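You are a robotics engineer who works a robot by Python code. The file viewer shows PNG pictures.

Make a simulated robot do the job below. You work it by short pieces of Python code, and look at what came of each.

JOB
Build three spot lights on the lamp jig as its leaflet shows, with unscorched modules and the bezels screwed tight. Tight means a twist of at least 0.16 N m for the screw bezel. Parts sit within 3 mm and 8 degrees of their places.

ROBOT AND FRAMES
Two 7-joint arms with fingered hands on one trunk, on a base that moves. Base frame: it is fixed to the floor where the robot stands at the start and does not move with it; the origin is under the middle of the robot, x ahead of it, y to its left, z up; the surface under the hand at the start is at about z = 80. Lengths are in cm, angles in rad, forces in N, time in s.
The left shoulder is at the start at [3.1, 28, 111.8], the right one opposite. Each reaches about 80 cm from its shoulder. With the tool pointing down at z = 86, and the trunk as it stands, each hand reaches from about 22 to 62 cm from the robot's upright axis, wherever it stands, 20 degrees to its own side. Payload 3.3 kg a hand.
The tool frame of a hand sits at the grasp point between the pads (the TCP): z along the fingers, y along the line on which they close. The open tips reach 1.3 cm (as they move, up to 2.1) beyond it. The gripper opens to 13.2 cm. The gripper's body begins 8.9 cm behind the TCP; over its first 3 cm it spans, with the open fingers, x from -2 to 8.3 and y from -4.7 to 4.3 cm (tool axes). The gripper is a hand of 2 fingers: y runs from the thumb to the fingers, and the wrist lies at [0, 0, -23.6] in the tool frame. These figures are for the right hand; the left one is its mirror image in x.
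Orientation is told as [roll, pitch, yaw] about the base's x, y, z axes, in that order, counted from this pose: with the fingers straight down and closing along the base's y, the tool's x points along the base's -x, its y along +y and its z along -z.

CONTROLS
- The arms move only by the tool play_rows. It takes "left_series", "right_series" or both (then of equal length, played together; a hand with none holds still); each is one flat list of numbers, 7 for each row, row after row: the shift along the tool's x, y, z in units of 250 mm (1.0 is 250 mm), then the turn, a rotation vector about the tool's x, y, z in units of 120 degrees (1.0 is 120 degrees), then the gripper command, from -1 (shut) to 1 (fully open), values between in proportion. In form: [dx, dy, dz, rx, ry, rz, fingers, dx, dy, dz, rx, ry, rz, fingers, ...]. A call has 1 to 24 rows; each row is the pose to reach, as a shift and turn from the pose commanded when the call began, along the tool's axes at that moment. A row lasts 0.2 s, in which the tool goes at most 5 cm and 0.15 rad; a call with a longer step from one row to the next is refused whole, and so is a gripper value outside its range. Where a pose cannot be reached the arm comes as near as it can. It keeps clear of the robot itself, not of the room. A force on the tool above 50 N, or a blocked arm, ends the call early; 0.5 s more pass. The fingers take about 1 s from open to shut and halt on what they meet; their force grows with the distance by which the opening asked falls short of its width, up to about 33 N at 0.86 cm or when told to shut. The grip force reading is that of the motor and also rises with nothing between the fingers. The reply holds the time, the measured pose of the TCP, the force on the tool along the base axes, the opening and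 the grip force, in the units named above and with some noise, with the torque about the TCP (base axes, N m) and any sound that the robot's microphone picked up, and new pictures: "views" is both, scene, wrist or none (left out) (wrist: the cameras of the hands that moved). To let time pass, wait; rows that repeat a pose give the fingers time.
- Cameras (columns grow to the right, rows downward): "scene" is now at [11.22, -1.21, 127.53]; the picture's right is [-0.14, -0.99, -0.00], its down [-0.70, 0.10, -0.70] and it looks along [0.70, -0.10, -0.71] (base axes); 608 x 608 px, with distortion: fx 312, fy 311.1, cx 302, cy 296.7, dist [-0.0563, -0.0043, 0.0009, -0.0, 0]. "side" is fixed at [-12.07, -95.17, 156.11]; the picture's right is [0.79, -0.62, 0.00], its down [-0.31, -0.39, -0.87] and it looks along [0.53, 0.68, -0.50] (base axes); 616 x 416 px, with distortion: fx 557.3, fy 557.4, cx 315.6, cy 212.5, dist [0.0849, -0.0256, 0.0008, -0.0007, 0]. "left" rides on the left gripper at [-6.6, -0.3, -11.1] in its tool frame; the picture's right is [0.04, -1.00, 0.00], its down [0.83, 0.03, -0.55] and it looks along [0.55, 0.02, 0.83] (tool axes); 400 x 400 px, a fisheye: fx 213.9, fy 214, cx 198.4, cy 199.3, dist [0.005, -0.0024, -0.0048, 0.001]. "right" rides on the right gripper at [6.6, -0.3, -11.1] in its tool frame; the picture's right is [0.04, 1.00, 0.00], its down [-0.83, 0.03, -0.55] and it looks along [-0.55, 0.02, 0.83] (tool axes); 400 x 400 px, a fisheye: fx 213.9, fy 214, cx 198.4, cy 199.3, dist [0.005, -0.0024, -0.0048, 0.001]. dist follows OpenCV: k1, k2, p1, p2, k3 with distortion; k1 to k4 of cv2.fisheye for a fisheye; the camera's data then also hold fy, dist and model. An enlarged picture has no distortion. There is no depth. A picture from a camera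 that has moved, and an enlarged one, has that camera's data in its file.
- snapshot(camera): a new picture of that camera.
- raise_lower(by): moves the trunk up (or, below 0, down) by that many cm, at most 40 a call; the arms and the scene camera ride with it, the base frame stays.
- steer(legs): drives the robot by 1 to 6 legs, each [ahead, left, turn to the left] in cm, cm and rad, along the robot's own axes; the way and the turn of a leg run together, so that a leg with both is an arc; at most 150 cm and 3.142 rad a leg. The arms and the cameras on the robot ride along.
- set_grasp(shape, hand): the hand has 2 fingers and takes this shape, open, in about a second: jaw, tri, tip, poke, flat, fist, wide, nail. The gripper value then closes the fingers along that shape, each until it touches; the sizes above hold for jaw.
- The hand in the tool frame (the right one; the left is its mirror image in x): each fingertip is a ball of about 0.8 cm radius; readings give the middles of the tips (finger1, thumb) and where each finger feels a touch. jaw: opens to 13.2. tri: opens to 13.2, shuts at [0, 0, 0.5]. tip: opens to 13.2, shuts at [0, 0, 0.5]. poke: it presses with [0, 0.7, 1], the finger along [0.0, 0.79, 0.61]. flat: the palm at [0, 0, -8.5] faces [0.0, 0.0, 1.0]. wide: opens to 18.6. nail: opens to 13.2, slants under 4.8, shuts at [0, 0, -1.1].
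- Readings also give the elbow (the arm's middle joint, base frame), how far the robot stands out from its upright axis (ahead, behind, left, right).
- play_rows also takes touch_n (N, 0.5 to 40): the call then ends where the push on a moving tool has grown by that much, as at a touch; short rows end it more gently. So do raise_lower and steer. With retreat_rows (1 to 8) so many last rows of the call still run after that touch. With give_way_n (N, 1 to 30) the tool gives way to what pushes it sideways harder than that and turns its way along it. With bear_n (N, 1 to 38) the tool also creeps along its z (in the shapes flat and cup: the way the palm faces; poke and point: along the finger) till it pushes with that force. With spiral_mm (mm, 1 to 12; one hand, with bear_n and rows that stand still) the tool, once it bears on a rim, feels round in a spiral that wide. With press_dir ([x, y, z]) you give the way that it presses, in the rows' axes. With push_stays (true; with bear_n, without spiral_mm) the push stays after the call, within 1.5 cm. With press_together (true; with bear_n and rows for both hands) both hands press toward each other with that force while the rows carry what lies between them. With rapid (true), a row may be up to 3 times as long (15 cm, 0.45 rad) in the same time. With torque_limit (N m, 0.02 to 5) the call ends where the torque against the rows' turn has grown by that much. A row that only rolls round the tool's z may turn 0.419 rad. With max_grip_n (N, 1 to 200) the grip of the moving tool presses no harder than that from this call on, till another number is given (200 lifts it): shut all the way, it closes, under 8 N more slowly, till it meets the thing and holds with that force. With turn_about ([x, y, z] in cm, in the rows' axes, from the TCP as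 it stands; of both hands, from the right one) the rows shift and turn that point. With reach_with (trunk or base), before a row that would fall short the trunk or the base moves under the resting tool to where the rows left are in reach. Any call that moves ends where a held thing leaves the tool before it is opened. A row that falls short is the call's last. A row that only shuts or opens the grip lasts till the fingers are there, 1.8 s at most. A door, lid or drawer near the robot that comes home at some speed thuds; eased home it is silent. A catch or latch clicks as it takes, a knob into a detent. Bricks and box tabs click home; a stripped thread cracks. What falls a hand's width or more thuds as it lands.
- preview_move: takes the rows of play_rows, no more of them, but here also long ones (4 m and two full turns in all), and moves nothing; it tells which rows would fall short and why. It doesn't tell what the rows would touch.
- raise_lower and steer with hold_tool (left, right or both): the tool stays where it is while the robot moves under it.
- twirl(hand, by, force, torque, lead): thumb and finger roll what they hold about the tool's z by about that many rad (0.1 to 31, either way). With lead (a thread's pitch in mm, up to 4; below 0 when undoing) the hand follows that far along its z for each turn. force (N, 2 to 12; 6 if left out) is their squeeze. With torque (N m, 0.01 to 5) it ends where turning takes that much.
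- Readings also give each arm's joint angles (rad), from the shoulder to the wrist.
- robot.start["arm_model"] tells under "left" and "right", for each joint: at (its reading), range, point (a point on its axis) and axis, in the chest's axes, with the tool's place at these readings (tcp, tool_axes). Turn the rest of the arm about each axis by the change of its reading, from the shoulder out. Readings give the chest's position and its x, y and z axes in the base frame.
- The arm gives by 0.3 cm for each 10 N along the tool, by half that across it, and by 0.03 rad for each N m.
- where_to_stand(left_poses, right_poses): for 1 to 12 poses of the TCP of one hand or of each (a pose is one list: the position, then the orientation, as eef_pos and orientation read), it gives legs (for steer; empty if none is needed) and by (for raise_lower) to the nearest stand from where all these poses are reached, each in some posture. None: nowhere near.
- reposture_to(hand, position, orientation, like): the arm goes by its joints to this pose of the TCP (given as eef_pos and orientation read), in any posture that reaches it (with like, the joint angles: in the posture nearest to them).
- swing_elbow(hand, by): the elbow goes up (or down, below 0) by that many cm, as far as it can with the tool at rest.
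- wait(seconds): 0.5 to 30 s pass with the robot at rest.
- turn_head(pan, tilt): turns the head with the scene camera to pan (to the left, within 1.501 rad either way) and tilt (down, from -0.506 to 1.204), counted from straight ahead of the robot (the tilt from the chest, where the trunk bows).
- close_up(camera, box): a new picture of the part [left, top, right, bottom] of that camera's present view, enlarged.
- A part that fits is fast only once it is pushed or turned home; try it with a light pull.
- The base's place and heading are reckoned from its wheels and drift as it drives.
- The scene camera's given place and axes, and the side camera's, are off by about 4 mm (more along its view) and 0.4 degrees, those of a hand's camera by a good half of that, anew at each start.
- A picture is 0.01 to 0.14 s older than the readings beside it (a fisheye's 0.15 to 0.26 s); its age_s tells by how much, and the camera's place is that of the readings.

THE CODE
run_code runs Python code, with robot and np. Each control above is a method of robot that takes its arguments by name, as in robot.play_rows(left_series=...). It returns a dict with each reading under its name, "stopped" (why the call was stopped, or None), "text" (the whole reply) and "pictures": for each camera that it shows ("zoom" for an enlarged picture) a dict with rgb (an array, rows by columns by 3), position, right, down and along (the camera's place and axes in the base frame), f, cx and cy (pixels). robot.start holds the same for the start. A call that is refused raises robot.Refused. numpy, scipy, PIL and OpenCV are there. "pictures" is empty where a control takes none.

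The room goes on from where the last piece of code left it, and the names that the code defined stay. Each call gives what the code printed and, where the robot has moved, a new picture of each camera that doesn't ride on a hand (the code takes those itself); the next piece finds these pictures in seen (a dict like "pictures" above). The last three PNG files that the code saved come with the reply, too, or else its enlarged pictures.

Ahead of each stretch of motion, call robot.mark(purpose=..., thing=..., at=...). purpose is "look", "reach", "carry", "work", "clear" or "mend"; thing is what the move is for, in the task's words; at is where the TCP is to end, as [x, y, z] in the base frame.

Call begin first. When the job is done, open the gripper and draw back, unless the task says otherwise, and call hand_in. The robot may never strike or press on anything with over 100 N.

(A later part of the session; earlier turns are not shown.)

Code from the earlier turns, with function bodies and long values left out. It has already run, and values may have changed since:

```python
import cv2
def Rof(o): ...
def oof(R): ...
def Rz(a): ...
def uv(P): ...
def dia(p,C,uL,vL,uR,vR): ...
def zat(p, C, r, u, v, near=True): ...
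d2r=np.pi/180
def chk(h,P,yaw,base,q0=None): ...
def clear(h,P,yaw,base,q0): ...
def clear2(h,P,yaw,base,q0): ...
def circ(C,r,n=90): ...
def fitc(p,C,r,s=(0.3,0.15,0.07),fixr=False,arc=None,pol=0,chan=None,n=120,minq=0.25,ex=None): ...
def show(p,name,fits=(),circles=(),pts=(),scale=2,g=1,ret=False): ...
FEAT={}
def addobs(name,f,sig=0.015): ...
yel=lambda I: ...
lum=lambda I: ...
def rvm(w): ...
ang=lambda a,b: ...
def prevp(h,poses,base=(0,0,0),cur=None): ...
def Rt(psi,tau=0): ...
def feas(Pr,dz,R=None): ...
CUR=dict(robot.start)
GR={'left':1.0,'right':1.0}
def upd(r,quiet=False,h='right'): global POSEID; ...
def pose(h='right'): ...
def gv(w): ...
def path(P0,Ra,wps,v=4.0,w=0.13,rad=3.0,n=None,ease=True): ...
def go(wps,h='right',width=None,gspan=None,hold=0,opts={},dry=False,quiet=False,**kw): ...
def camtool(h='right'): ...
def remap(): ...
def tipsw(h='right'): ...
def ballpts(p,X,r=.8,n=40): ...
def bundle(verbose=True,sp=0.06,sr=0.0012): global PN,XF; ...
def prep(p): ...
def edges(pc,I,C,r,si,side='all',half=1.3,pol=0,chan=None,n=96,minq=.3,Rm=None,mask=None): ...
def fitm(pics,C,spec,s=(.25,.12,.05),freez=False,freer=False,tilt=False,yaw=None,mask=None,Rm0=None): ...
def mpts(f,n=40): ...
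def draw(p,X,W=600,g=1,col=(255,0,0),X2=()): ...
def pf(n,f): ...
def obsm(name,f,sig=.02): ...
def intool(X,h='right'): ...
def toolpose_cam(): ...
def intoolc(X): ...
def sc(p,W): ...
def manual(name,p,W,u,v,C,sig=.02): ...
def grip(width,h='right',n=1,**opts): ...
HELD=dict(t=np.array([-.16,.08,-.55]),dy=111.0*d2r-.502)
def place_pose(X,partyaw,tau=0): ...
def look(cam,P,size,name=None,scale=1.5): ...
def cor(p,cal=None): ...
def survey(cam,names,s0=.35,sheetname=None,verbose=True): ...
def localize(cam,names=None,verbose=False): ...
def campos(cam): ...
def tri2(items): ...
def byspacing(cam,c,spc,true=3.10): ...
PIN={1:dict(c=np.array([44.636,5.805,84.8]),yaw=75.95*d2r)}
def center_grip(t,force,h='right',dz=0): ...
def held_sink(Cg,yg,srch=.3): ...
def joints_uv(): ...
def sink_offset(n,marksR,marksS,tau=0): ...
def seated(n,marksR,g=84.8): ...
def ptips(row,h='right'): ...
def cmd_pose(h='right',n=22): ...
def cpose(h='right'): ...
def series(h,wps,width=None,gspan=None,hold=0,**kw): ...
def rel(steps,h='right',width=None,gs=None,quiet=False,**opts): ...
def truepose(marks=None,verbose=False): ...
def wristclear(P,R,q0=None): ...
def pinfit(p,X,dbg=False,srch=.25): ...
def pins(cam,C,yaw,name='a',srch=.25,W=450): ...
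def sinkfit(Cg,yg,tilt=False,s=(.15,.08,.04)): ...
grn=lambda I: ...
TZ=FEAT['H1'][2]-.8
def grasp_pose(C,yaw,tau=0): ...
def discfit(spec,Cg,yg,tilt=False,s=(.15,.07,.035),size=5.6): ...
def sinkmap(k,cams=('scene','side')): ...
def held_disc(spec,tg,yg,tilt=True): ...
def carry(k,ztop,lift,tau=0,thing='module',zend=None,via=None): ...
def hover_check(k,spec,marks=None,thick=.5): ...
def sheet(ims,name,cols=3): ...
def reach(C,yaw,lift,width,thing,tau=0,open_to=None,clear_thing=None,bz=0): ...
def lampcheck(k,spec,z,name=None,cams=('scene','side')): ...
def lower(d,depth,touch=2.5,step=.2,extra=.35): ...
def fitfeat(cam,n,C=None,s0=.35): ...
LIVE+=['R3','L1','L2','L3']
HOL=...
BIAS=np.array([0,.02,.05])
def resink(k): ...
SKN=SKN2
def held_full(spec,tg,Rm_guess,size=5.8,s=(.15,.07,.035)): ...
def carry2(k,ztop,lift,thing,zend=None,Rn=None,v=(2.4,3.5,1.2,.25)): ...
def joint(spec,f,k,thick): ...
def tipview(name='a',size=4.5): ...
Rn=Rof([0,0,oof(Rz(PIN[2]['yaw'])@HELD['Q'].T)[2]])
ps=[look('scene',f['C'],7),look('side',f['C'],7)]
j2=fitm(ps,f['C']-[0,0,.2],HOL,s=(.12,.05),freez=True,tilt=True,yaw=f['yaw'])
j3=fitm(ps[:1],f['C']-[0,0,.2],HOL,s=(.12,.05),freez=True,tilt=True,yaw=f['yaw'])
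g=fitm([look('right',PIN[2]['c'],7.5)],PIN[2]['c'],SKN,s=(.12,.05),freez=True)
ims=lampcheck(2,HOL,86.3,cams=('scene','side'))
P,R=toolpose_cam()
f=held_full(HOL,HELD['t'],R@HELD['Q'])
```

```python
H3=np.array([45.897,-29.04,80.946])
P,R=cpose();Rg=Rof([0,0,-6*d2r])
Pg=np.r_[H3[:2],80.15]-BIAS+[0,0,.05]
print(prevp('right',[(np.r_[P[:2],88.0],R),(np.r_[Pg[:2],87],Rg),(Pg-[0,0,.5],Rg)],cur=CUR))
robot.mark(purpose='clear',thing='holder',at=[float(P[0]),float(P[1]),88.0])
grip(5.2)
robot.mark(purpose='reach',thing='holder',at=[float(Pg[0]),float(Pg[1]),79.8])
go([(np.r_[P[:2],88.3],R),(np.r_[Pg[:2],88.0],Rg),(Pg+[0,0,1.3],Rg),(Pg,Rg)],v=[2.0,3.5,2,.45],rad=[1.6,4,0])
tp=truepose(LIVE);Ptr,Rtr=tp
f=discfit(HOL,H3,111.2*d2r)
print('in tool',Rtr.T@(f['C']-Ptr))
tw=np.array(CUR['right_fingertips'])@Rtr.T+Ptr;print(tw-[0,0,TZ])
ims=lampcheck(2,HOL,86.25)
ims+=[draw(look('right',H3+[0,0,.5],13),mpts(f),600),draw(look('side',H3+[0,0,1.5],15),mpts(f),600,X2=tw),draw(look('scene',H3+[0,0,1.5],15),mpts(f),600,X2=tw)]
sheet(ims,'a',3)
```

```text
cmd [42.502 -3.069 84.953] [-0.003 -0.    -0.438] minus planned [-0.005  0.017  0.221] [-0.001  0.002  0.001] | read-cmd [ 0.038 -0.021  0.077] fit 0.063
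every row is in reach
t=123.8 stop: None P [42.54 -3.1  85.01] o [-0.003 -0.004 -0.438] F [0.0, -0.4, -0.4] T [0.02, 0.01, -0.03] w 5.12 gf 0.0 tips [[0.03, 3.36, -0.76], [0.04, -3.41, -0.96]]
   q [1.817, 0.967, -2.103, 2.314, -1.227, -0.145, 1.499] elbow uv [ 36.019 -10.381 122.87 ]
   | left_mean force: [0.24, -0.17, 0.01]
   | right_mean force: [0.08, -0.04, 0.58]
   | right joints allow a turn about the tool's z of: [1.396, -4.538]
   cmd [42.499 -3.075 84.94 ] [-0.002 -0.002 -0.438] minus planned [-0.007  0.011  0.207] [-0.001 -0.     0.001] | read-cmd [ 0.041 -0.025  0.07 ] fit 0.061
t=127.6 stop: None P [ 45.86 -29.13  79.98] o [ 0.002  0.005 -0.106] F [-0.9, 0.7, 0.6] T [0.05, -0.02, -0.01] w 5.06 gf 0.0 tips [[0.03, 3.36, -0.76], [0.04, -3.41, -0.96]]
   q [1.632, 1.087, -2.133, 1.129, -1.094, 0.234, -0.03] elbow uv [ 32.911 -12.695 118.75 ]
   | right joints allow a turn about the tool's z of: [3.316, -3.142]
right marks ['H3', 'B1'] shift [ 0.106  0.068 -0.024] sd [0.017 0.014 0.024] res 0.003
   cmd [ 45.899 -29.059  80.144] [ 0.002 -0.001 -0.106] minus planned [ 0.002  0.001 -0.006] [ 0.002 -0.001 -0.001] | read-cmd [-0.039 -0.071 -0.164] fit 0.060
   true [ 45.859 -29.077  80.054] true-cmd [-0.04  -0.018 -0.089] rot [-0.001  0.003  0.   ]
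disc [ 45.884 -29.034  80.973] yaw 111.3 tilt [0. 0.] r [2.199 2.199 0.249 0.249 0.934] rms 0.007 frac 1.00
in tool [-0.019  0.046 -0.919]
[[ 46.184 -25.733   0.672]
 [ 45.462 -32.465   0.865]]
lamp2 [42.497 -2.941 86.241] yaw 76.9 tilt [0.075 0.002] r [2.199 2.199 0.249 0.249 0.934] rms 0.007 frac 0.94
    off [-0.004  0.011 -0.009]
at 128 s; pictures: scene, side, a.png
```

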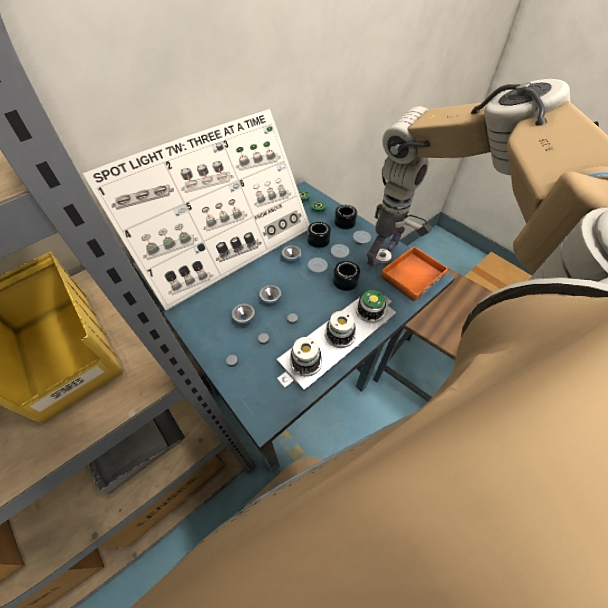

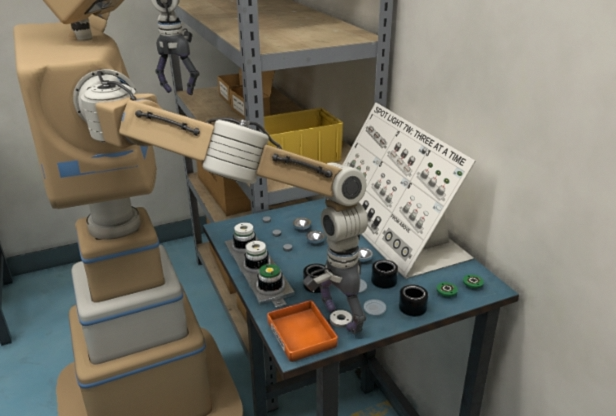

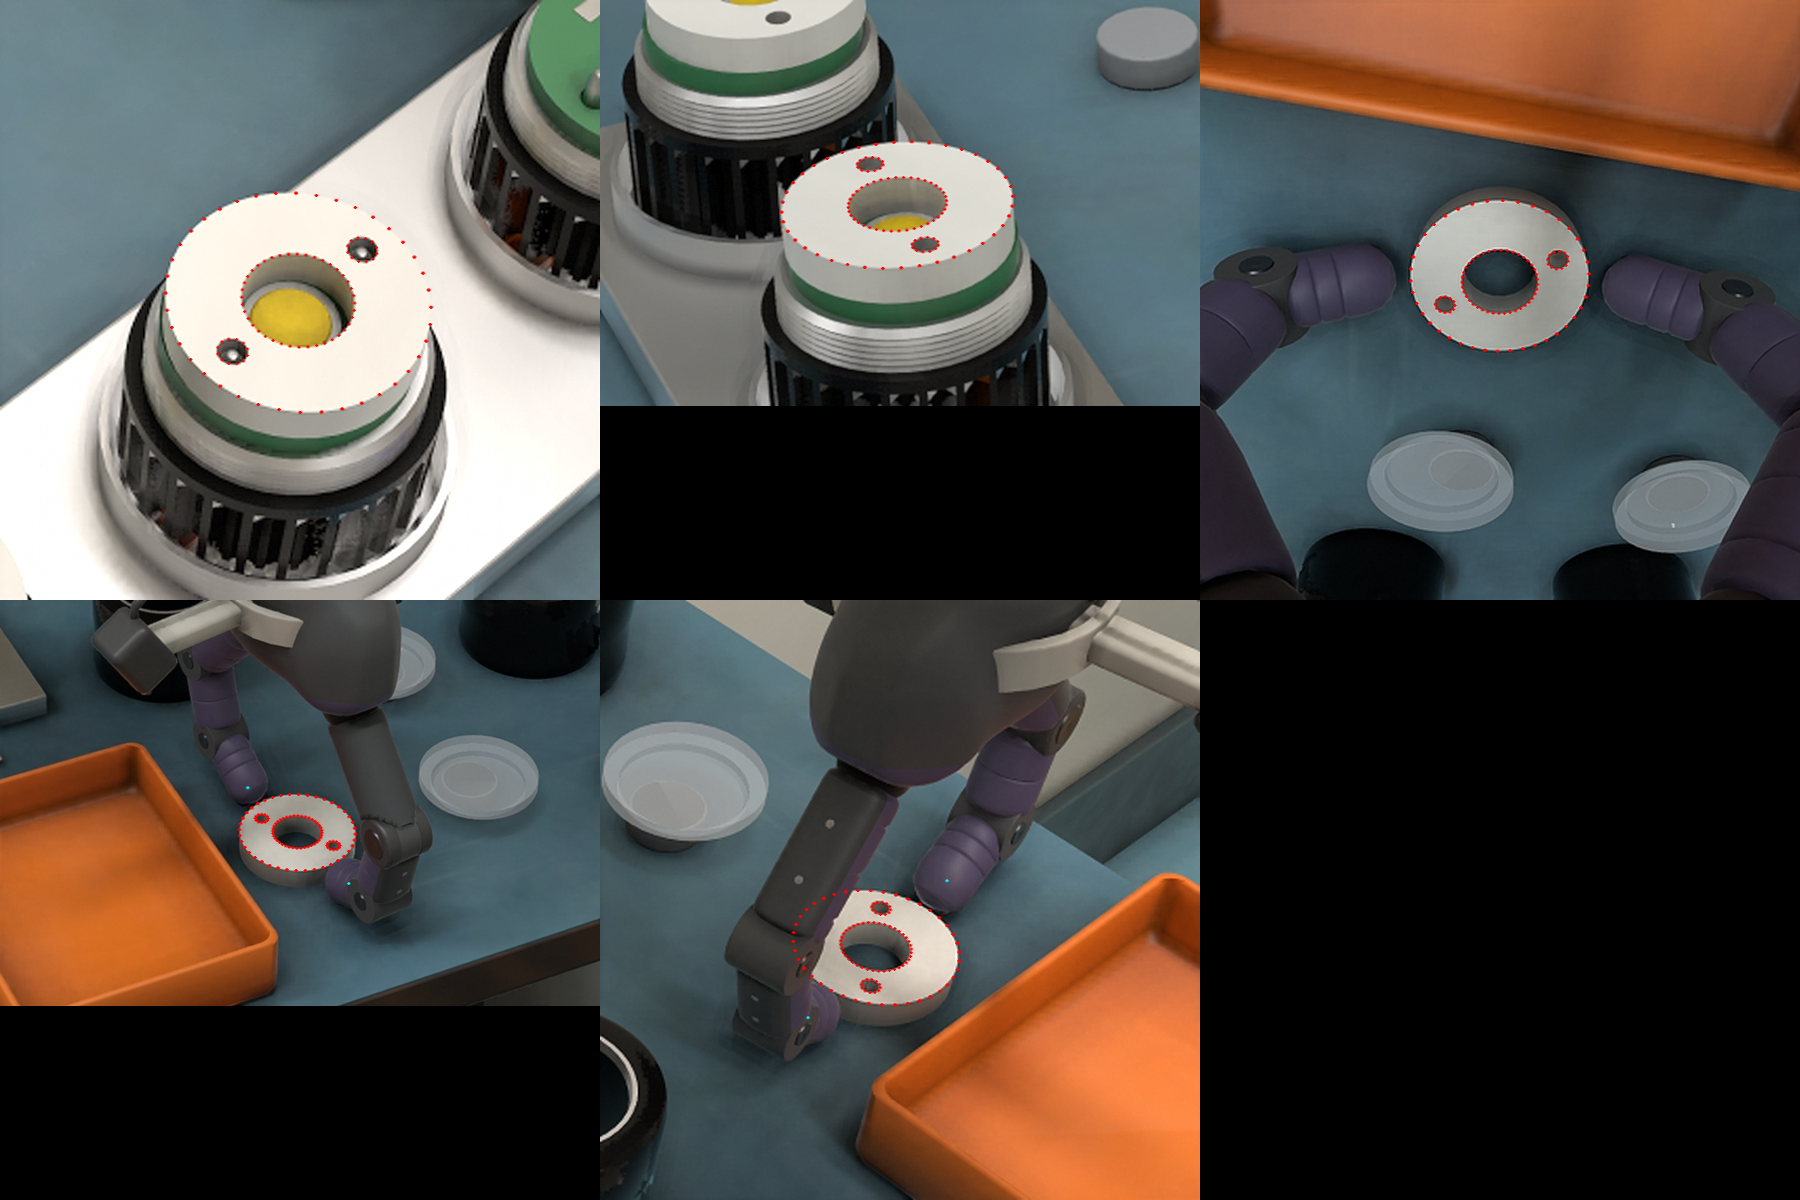

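```python
r=robot.play_rows(right_series=[0,0,0,0,0,0,GR['right']]*6,bear_n=3);upd(r)
Pc,_=cpose()
if 'right_touch' in r and Pc[2]<79.92:
    r=robot.play_rows(right_series=[0,0,0,0,0,0,-1],bear_n=3,max_grip_n=5);GR['right']=-1;upd(r)
    LIVE.remove('H3')
    f=held_full(HOL,[0,0,-1.1],Rz(111.2*d2r))
    Ptr,Rtr=toolpose_cam();tw=np.array(CUR['right_fingertips'])@Rtr.T+Ptr
    tipview()
```

```text
t=129.1 stop: None P [ 45.93 -29.13  80.13] o [ 0.002  0.005 -0.104] F [-0.2, -0.8, 3.9] T [0.01, -0.01, -0.01] w 5.13 gf 0.1 tips [[0.03, 3.36, -0.76], [0.04, -3.41, -0.96]]
   q [1.628, 1.086, -2.133, 1.124, -1.091, 0.236, -0.031] elbow uv [ 33.156 -12.688 119.47 ]
   | left_mean force: [-0.1, 0.21, 0.07]
   | right_mean force: [-0.55, 0.35, 3.04]
   | right_touch: [[-0.09, 3.18, 0.04], [-0.18, -3.05, -0.07]]
   | right joints allow a turn about the tool's z of: [3.316, -3.142]
   cmd [ 45.867 -29.061  80.01 ] [ 0.002  0.    -0.104] minus planned [-0.03  -0.001 -0.14 ] [ 0.002 -0.     0.001] | read-cmd [ 0.063 -0.069  0.12 ] fit 0.065
at 129 s; pictures: scene, side
```

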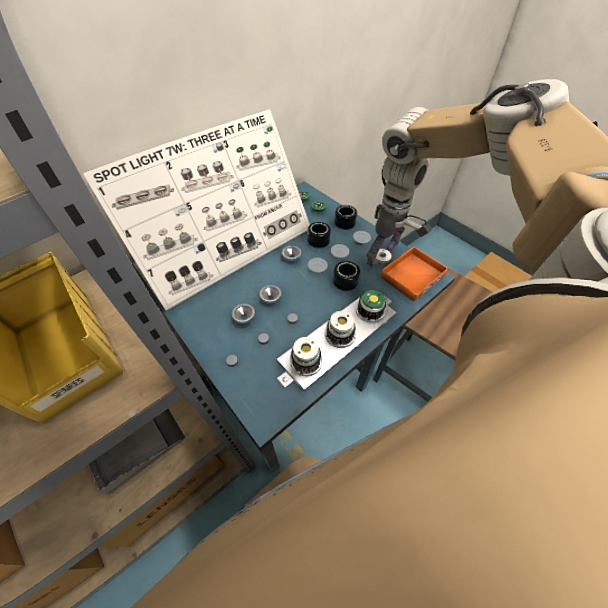

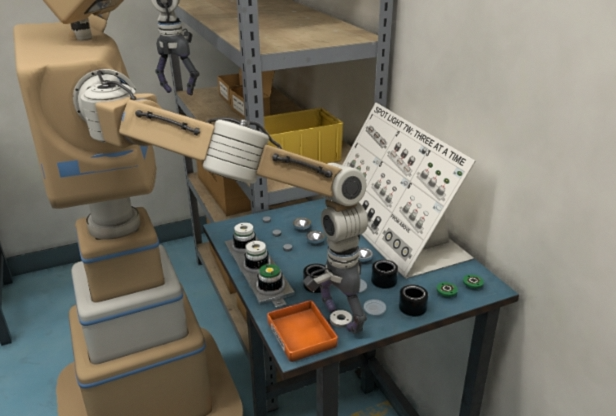

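```python
tp=truepose(LIVE);Ptr,Rtr=tp
f=discfit(HOL,H3,111.2*d2r)
print('in tool',Rtr.T@(f['C']-Ptr))
tw=np.array(CUR['right_fingertips'])@Rtr.T+Ptr;print(tw-[0,0,TZ])
tipview()
```

```text
right marks ['H3', 'B1'] shift [ 0.063  0.068 -0.014] sd [0.017 0.014 0.024] res 0.002
   true [ 45.872 -29.069  80.018] true-cmd [ 0.004 -0.008  0.008] rot [-0.001  0.001 -0.   ]
disc [ 45.896 -29.039  80.949] yaw 111.3 tilt [0. 0.] r [2.199 2.199 0.249 0.249 0.934] rms 0.007 frac 1.00
in tool [-0.02   0.033 -0.931]
[[ 46.193 -25.724   0.634]
 [ 45.477 -32.457   0.831]]
at 129 s; pictures: a.png
```

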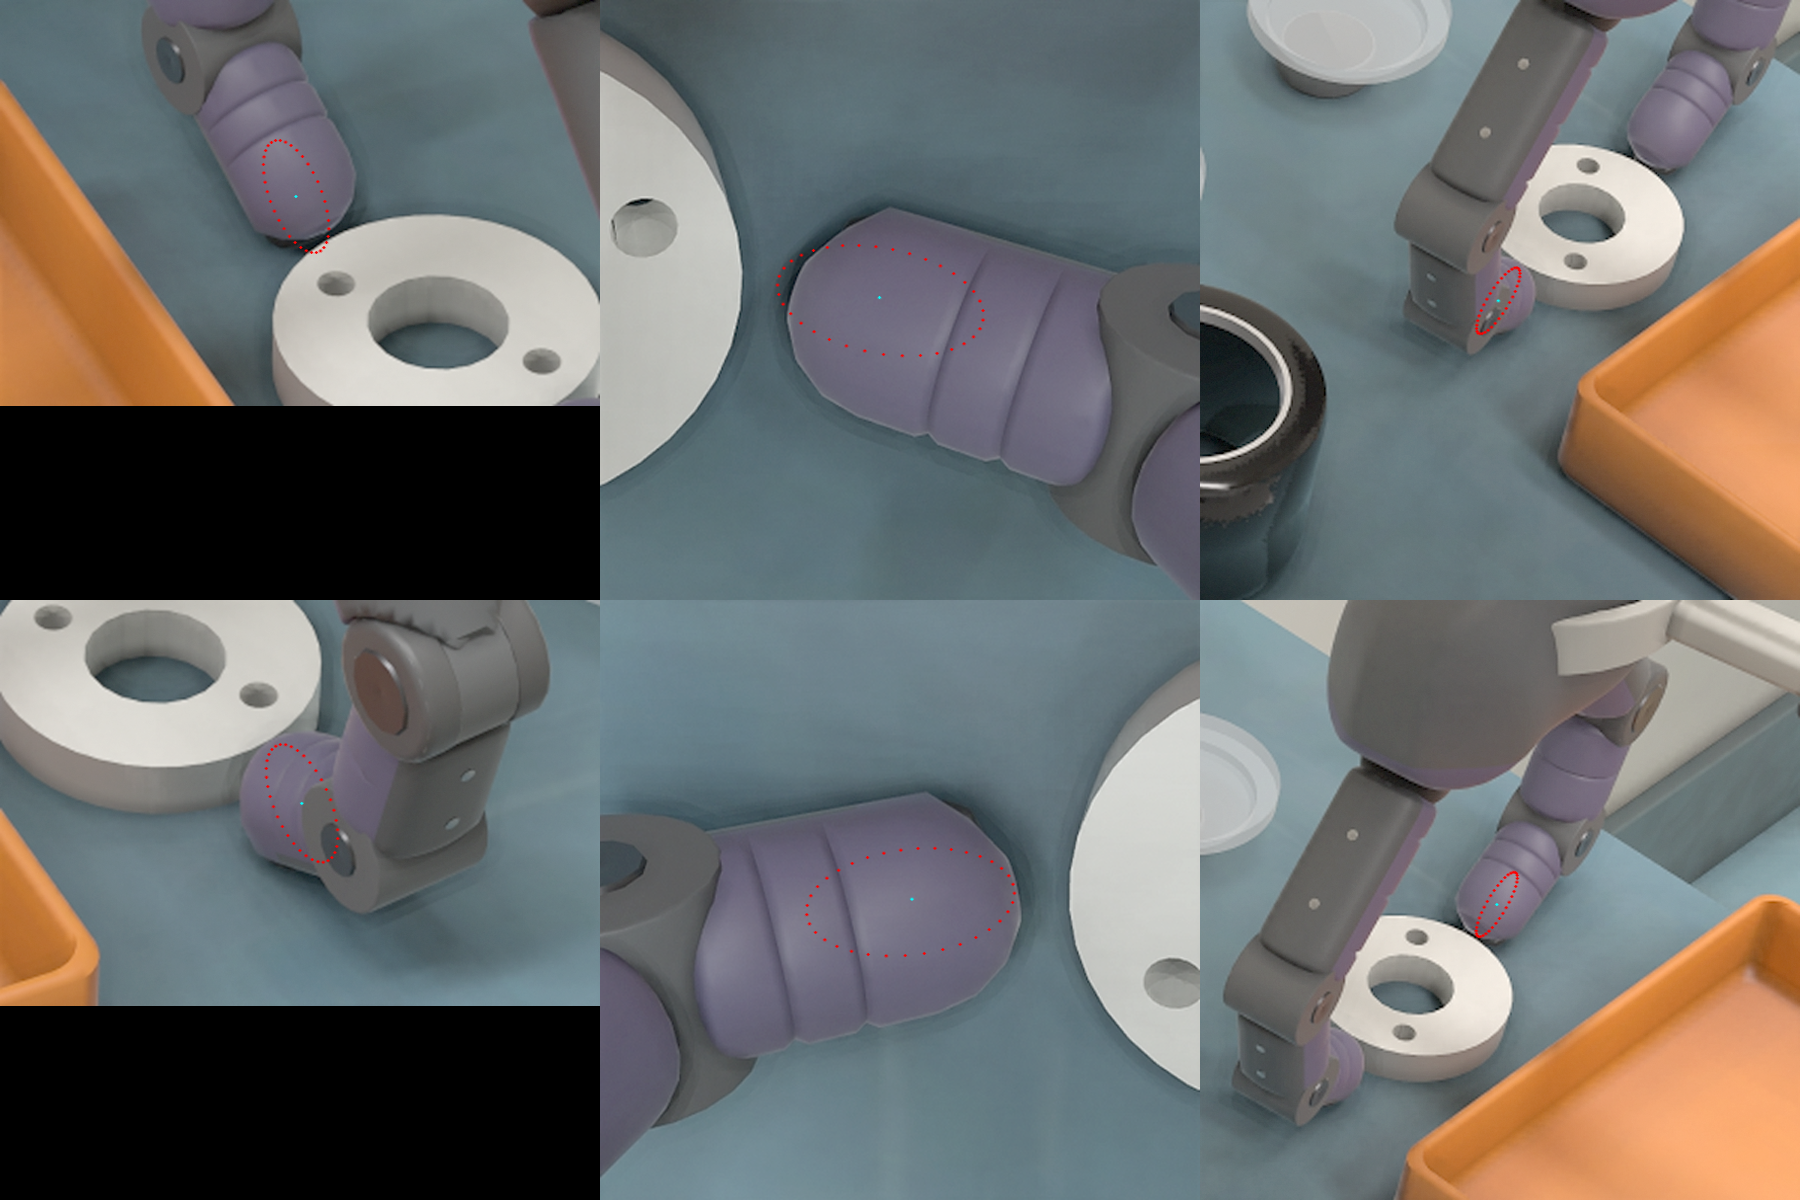

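```python
r=rel([[0,0,-.1],[0,0,-.2],[0,0,-.2]],gs=[gv(4.75),gv(4.7),-1],max_grip_n=5)
LIVE.remove('H3')
f=held_full(HOL,[0,0,-1.1],Rz(111.2*d2r))
Ptr,Rtr=toolpose_cam();tw=np.array(CUR['right_fingertips'])@Rtr.T+Ptr
tipview()
```

```text
t=131.0 stop: None P [ 45.85 -29.09  79.8 ] o [ 0.002  0.005 -0.106] F [0.5, -0.5, 0.0] T [-0.03, -0.04, 0.0] w 4.03 gf 5.2 tips [[0.03, 2.76, -1.12], [0.03, -2.82, -1.21]]
   q [1.623, 1.086, -2.131, 1.126, -1.087, 0.234, -0.028] elbow uv [ 32.956 -12.756 119.17 ]
   | right_touch: [[0.02, 2.12, -1.13], [0.05, -2.22, -1.17]]
   | right joints allow a turn about the tool's z of: [3.316, -3.142]
held [ 45.889 -29.145  81.155] yaw 110.7 tilt [-1.061  0.385] r [2.199 2.199 0.249 0.249 0.934] rms 0.007 frac 1.00
held t [-0.035 -0.005 -1.291] normal [-0.001  0.02  -1.   ]
at 131 s; pictures: scene, side, a.png
```

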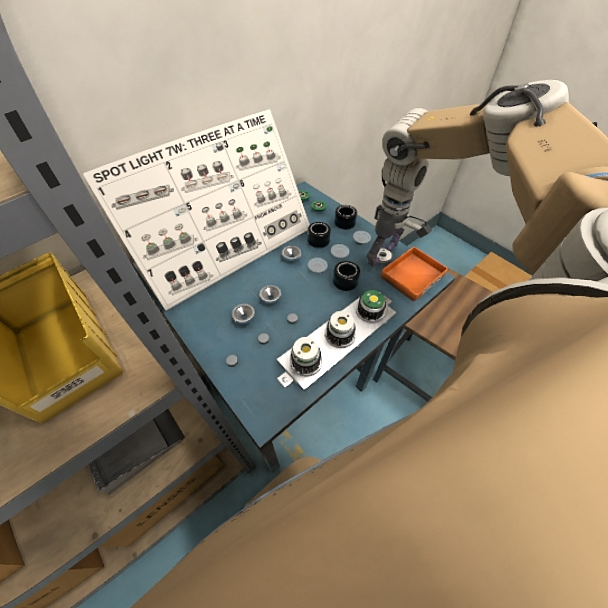

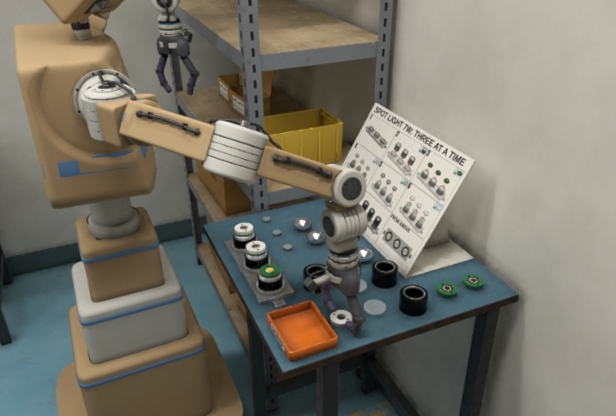

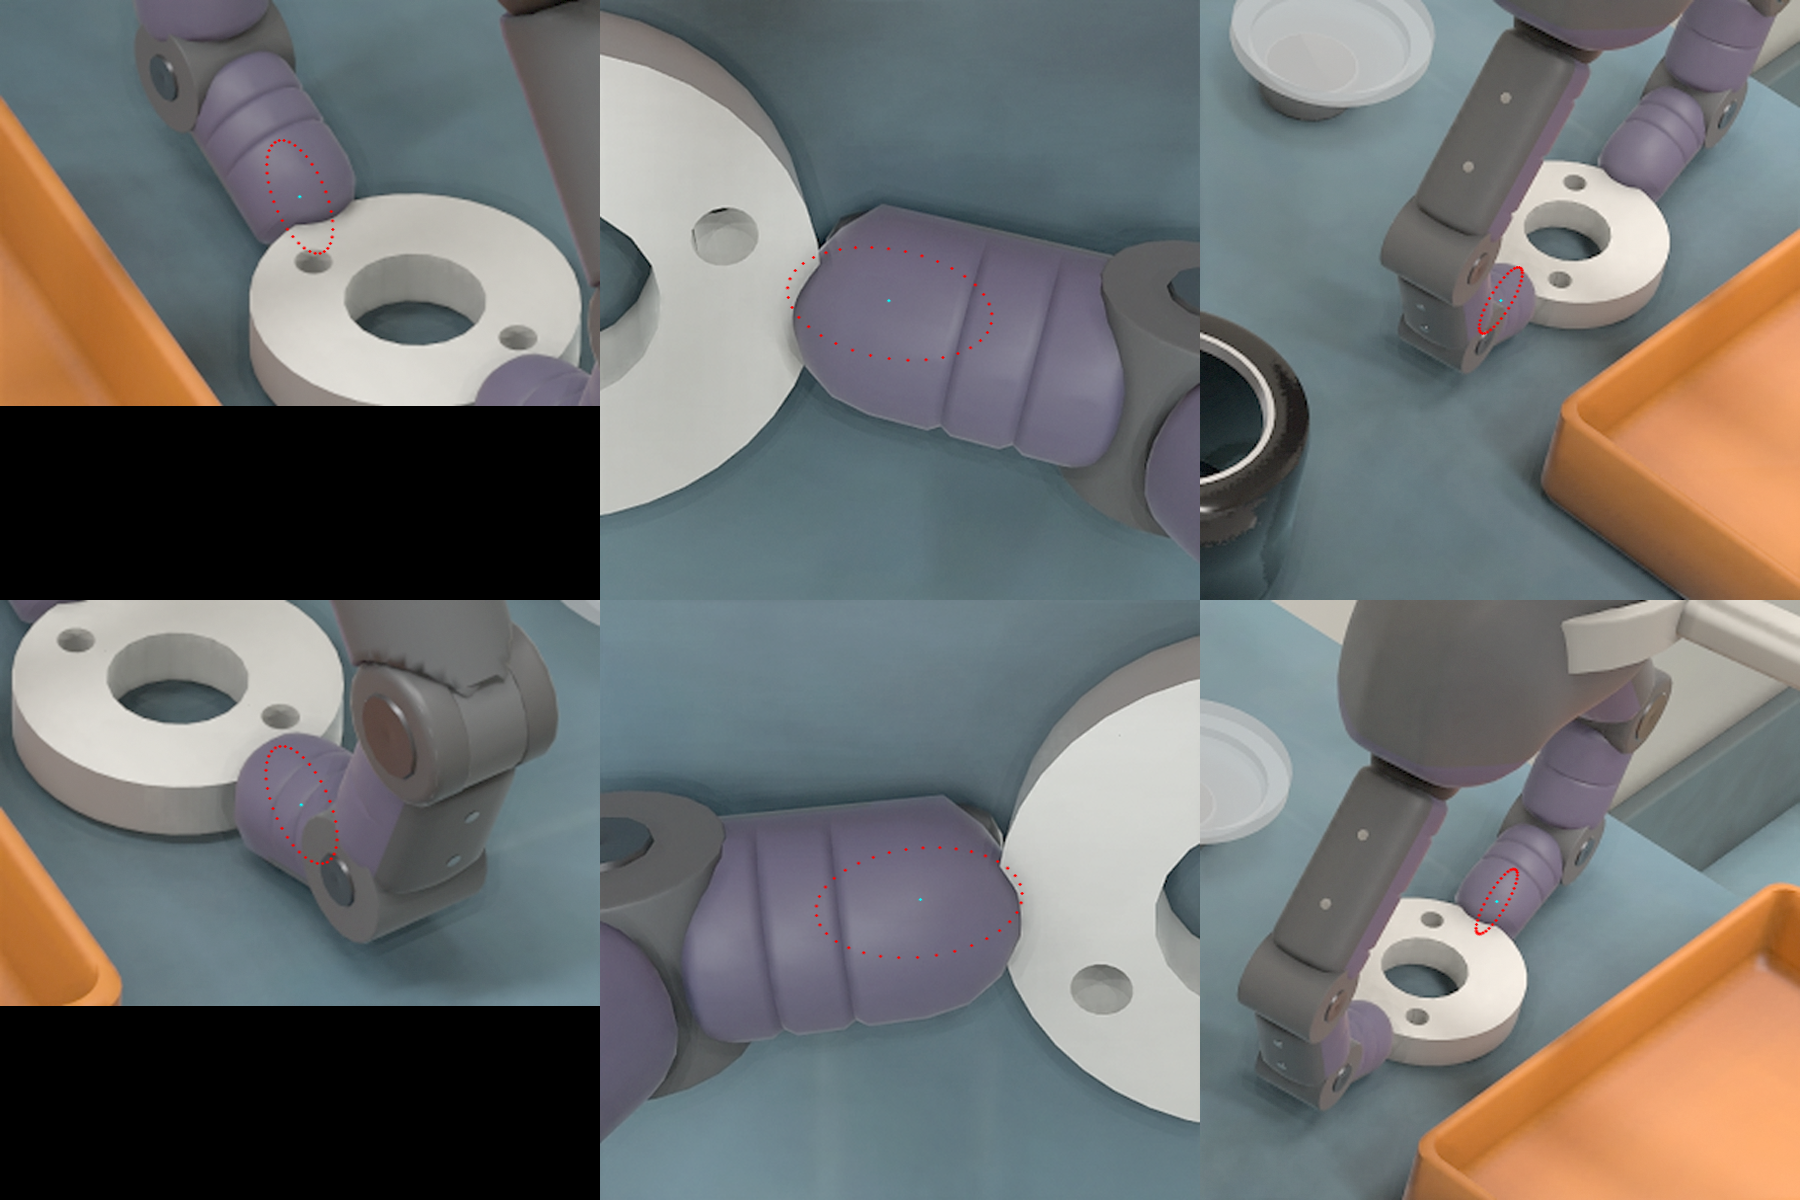

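```python
Rn=Rof([0,0,oof(Rz(PIN[3]['yaw'])@HELD['Q'].T)[2]]);print(oof(Rn))
r=carry2(3,87.3,88.0,'holder',zend=85.0,Rn=Rn,v=(2.0,3.0,1.2,.25))
f,g,Cb=hover_check(3,HOL,thick=.8)
def fixedfit(spec,C,k,thick,yaw=None,size=7):
    localize('scene',LIVE)
    ps=[look('scene',C,size),look('side',C,size)]
    j=fitm(ps,C,spec,s=(.25,.12,.05),freez=True,tilt=True,yaw=yaw);pf('scene+side',j)
    Cb=j['C']-j['Rm'][:,2]*thick;print('   map-part',PIN[k]['c'][:2]-Cb[:2]);return j,ps
j,ps=fixedfit(HOL,f['C']-[0,0,.1],3,.8,f['yaw'])
gs_=fitm(ps,PIN[3]['c'],SKN,s=(.12,.05));pf('sink fixed',gs_)
sheet([draw(p,mpts(j),630,.8) for p in ps],'b',3)
```

```text
[ 0.    0.   -0.71]
   cmd [ 45.886 -29.081  79.805] [-0.001 -0.001 -0.106] minus planned [ 0.019 -0.02  -0.006] [-0.003 -0.001 -0.002] | read-cmd [-0.036 -0.009 -0.005] fit 0.053
t=134.3 stop: None P [ 40.21 -11.74  86.01] o [-0.001  0.006 -0.706] F [-0.3, 0.2, -0.3] T [0.01, -0.02, -0.01] w 3.99 gf 4.9 tips [[0.03, 2.76, -1.12], [0.03, -2.82, -1.21]]
   q [1.885, 1.29, -2.079, 2.192, -1.34, -0.065, 1.353] elbow uv [ 27.691 -15.769 121.89 ]
   | right_touch: [[0.0, 2.06, -1.05], [0.02, -2.16, -1.28]]
   | right joints allow a turn about the tool's z of: [1.571, -4.363]
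right marks ['B1', 'B2', 'L2', 'L3'] shift [0.076 0.109 0.051] sd [0.02  0.025 0.045] res 0.007
   cmd [ 40.246 -11.665  86.013] [ 0.001  0.001 -0.71 ] minus planned [-0.021 -0.016  0.054] [ 0.002 -0.     0.   ] | read-cmd [-0.036 -0.075 -0.003] fit 0.058
   true [ 40.191 -11.665  86.041] true-cmd [-0.056 -0.001  0.029] rot [-0.004  0.004  0.003]
disc [ 40.222 -11.684  87.342] yaw 76.0 tilt [-1.03   1.032] r [2.199 2.199 0.249 0.249 0.934] rms 0.007 frac 0.99
sink [ 40.33  -11.703  84.956] yaw 0.0 tilt [0. 0.] r [2.42  2.735] rms 0.006 frac 0.97
in tool [-0.034  0.001 -1.301] | map-part [0.083 0.043] seen-part [ 0.123 -0.005] dyaw -0.1 gap to tips 0.38
scene marks ['B2', 'B3', 'R1', 'R2', 'R3', 'L1', 'L2', 'L3'] shift [-0.002  0.009 -0.006] sd [0.046 0.044 0.043] res 0.011
scene+side [ 40.225 -11.712  87.294] yaw 76.0 tilt [-1.025  0.904] r [2.199 2.199 0.249 0.249 0.934] rms 0.006 frac 0.70
   map-part [0.078 0.071]
sink fixed [ 40.326 -11.726  84.956] yaw 0.0 tilt [0. 0.] r [2.42  2.735] rms 0.014 frac 0.43
at 134 s; pictures: scene, side, a.png, b.png
```

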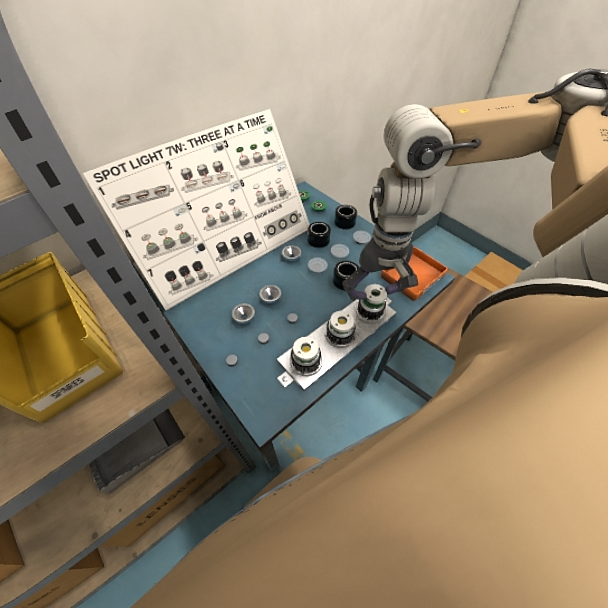

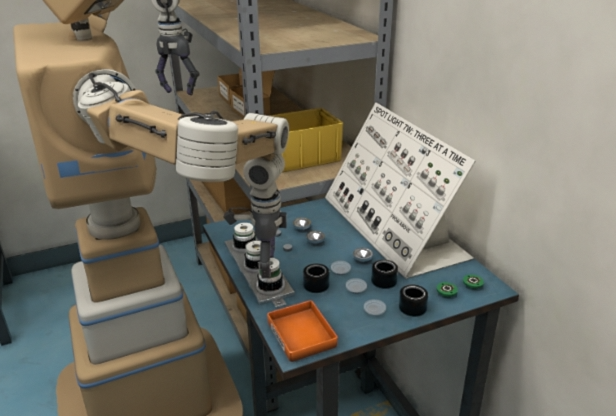

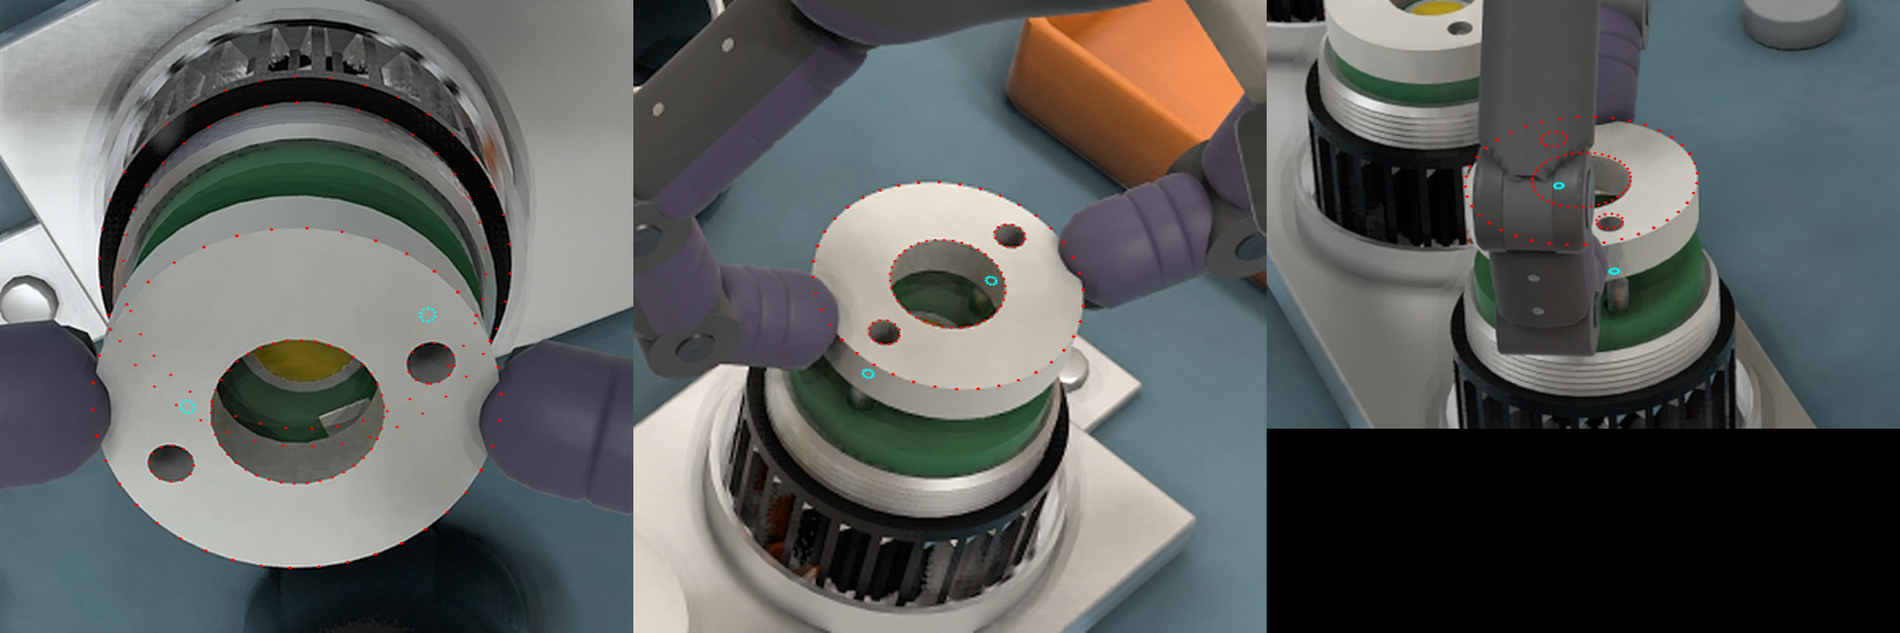

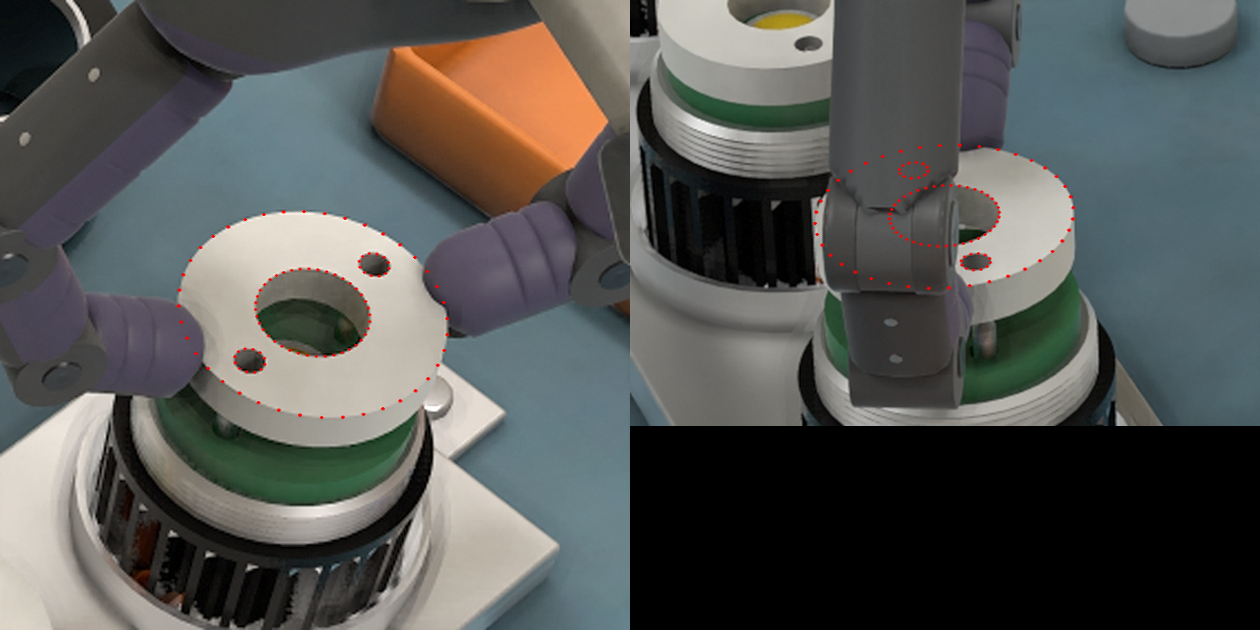

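```python
PIN[3]['c'][:2]=[40.328,-11.712]
r=lower([0.095,0.005],1.05,touch=2.5)
ims=lampcheck(3,HOL,86.3,cams=('scene','side'))
P,R=toolpose_cam();f=held_full(HOL,HELD['t'],R@HELD['Q'])
sheet(ims+[draw(f['pics'][0],mpts(f),600,.8)],'a',3)
```

```text
t=136.6 stop: stopped in row 8 (right hand): the force on the tool changed by as much as was asked; the commanded pose now lies on the row's line, as far along as the tool got P [ 40.48 -11.59  85.  ] o [-0.001  0.006 -0.706] F [0.0, 1.1, 1.3] T [0.03, -0.02, -0.05] w 4.0 gf 4.7 tips [[0.03, 2.76, -1.12], [0.03, -2.82, -1.21]]
   q [1.845, 1.278, -2.086, 2.168, -1.304, -0.093, 1.339] elbow uv [ 28.189 -15.229 121.42 ]
   | right_touch: [[0.0, 2.14, -1.15], [0.04, -2.14, -1.16]]
   | right joints allow a turn about the tool's z of: [1.571, -4.363]
   | stopped in row 8 (right hand): the force on the tool changed by as much as was asked; the commanded pose now lies on the row's line, as far along as the tool got
lamp3 [ 40.392 -11.687  86.249] yaw 75.8 tilt [-0.226  0.398] r [2.199 2.199 0.249 0.249 0.934] rms 0.008 frac 0.68
    off [ 0.064  0.025 -0.051]
held [ 40.245 -11.732  86.413] yaw 76.1 tilt [0.136 0.406] r [2.199 2.199 0.249 0.249 0.934] rms 0.007 frac 0.96
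held t [-0.023 -0.01  -1.363] normal [-0.004  0.001 -1.   ]
at 137 s; pictures: scene, side, a.png
```

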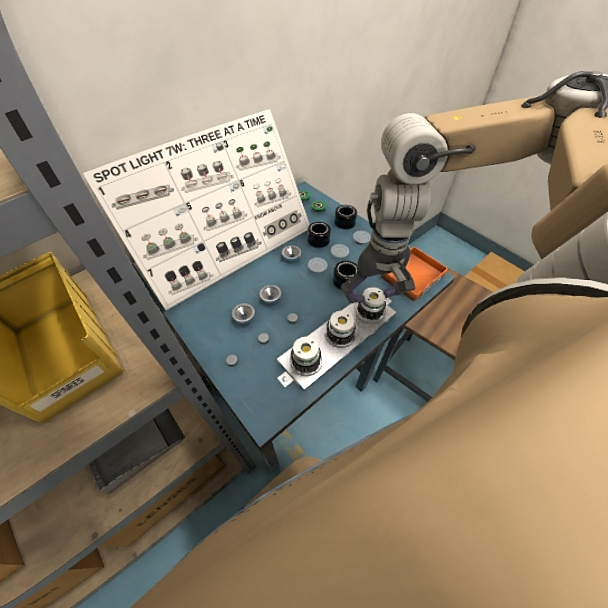

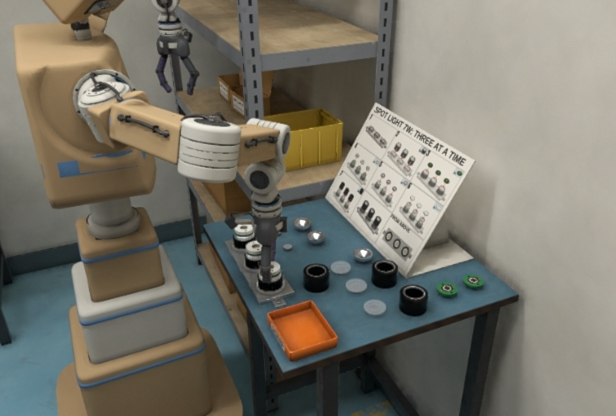

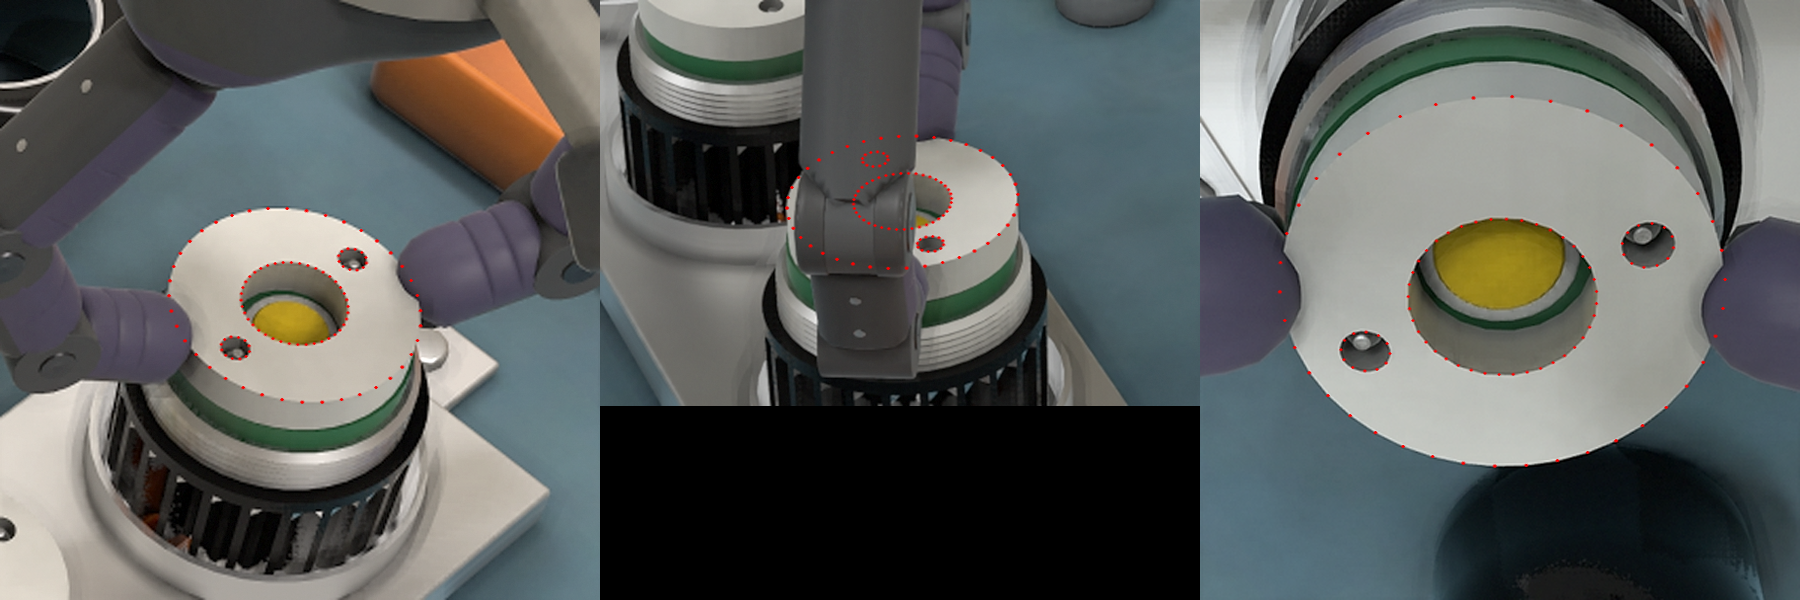

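```python
ims=[]
for box in ([195,178,262,245],[245,160,312,227],[155,245,222,312],[205,218,272,285],[250,195,317,262]):
    p=robot.close_up(camera='scene',box=box)['pictures']['zoom'];ims.append(cv2.resize(p['rgb'],(630,630),interpolation=cv2.INTER_CUBIC))
sheet(ims,'a',3)
ims=[]
for n in('R1','R2','R3'):
    for c in('scene','side'):
        p=look(c,FEAT[n]-[0,0,.7],6.5);ims.append(draw(p,circ(FEAT[n],2.3,40),630,.7,X2=circ(np.r_[FEAT[n][:2],TZ],.85,20)))
sheet(ims[0::2]+ims[1::2],'b',3)
```

```text
at 137 s; pictures: a.png, b.png
```

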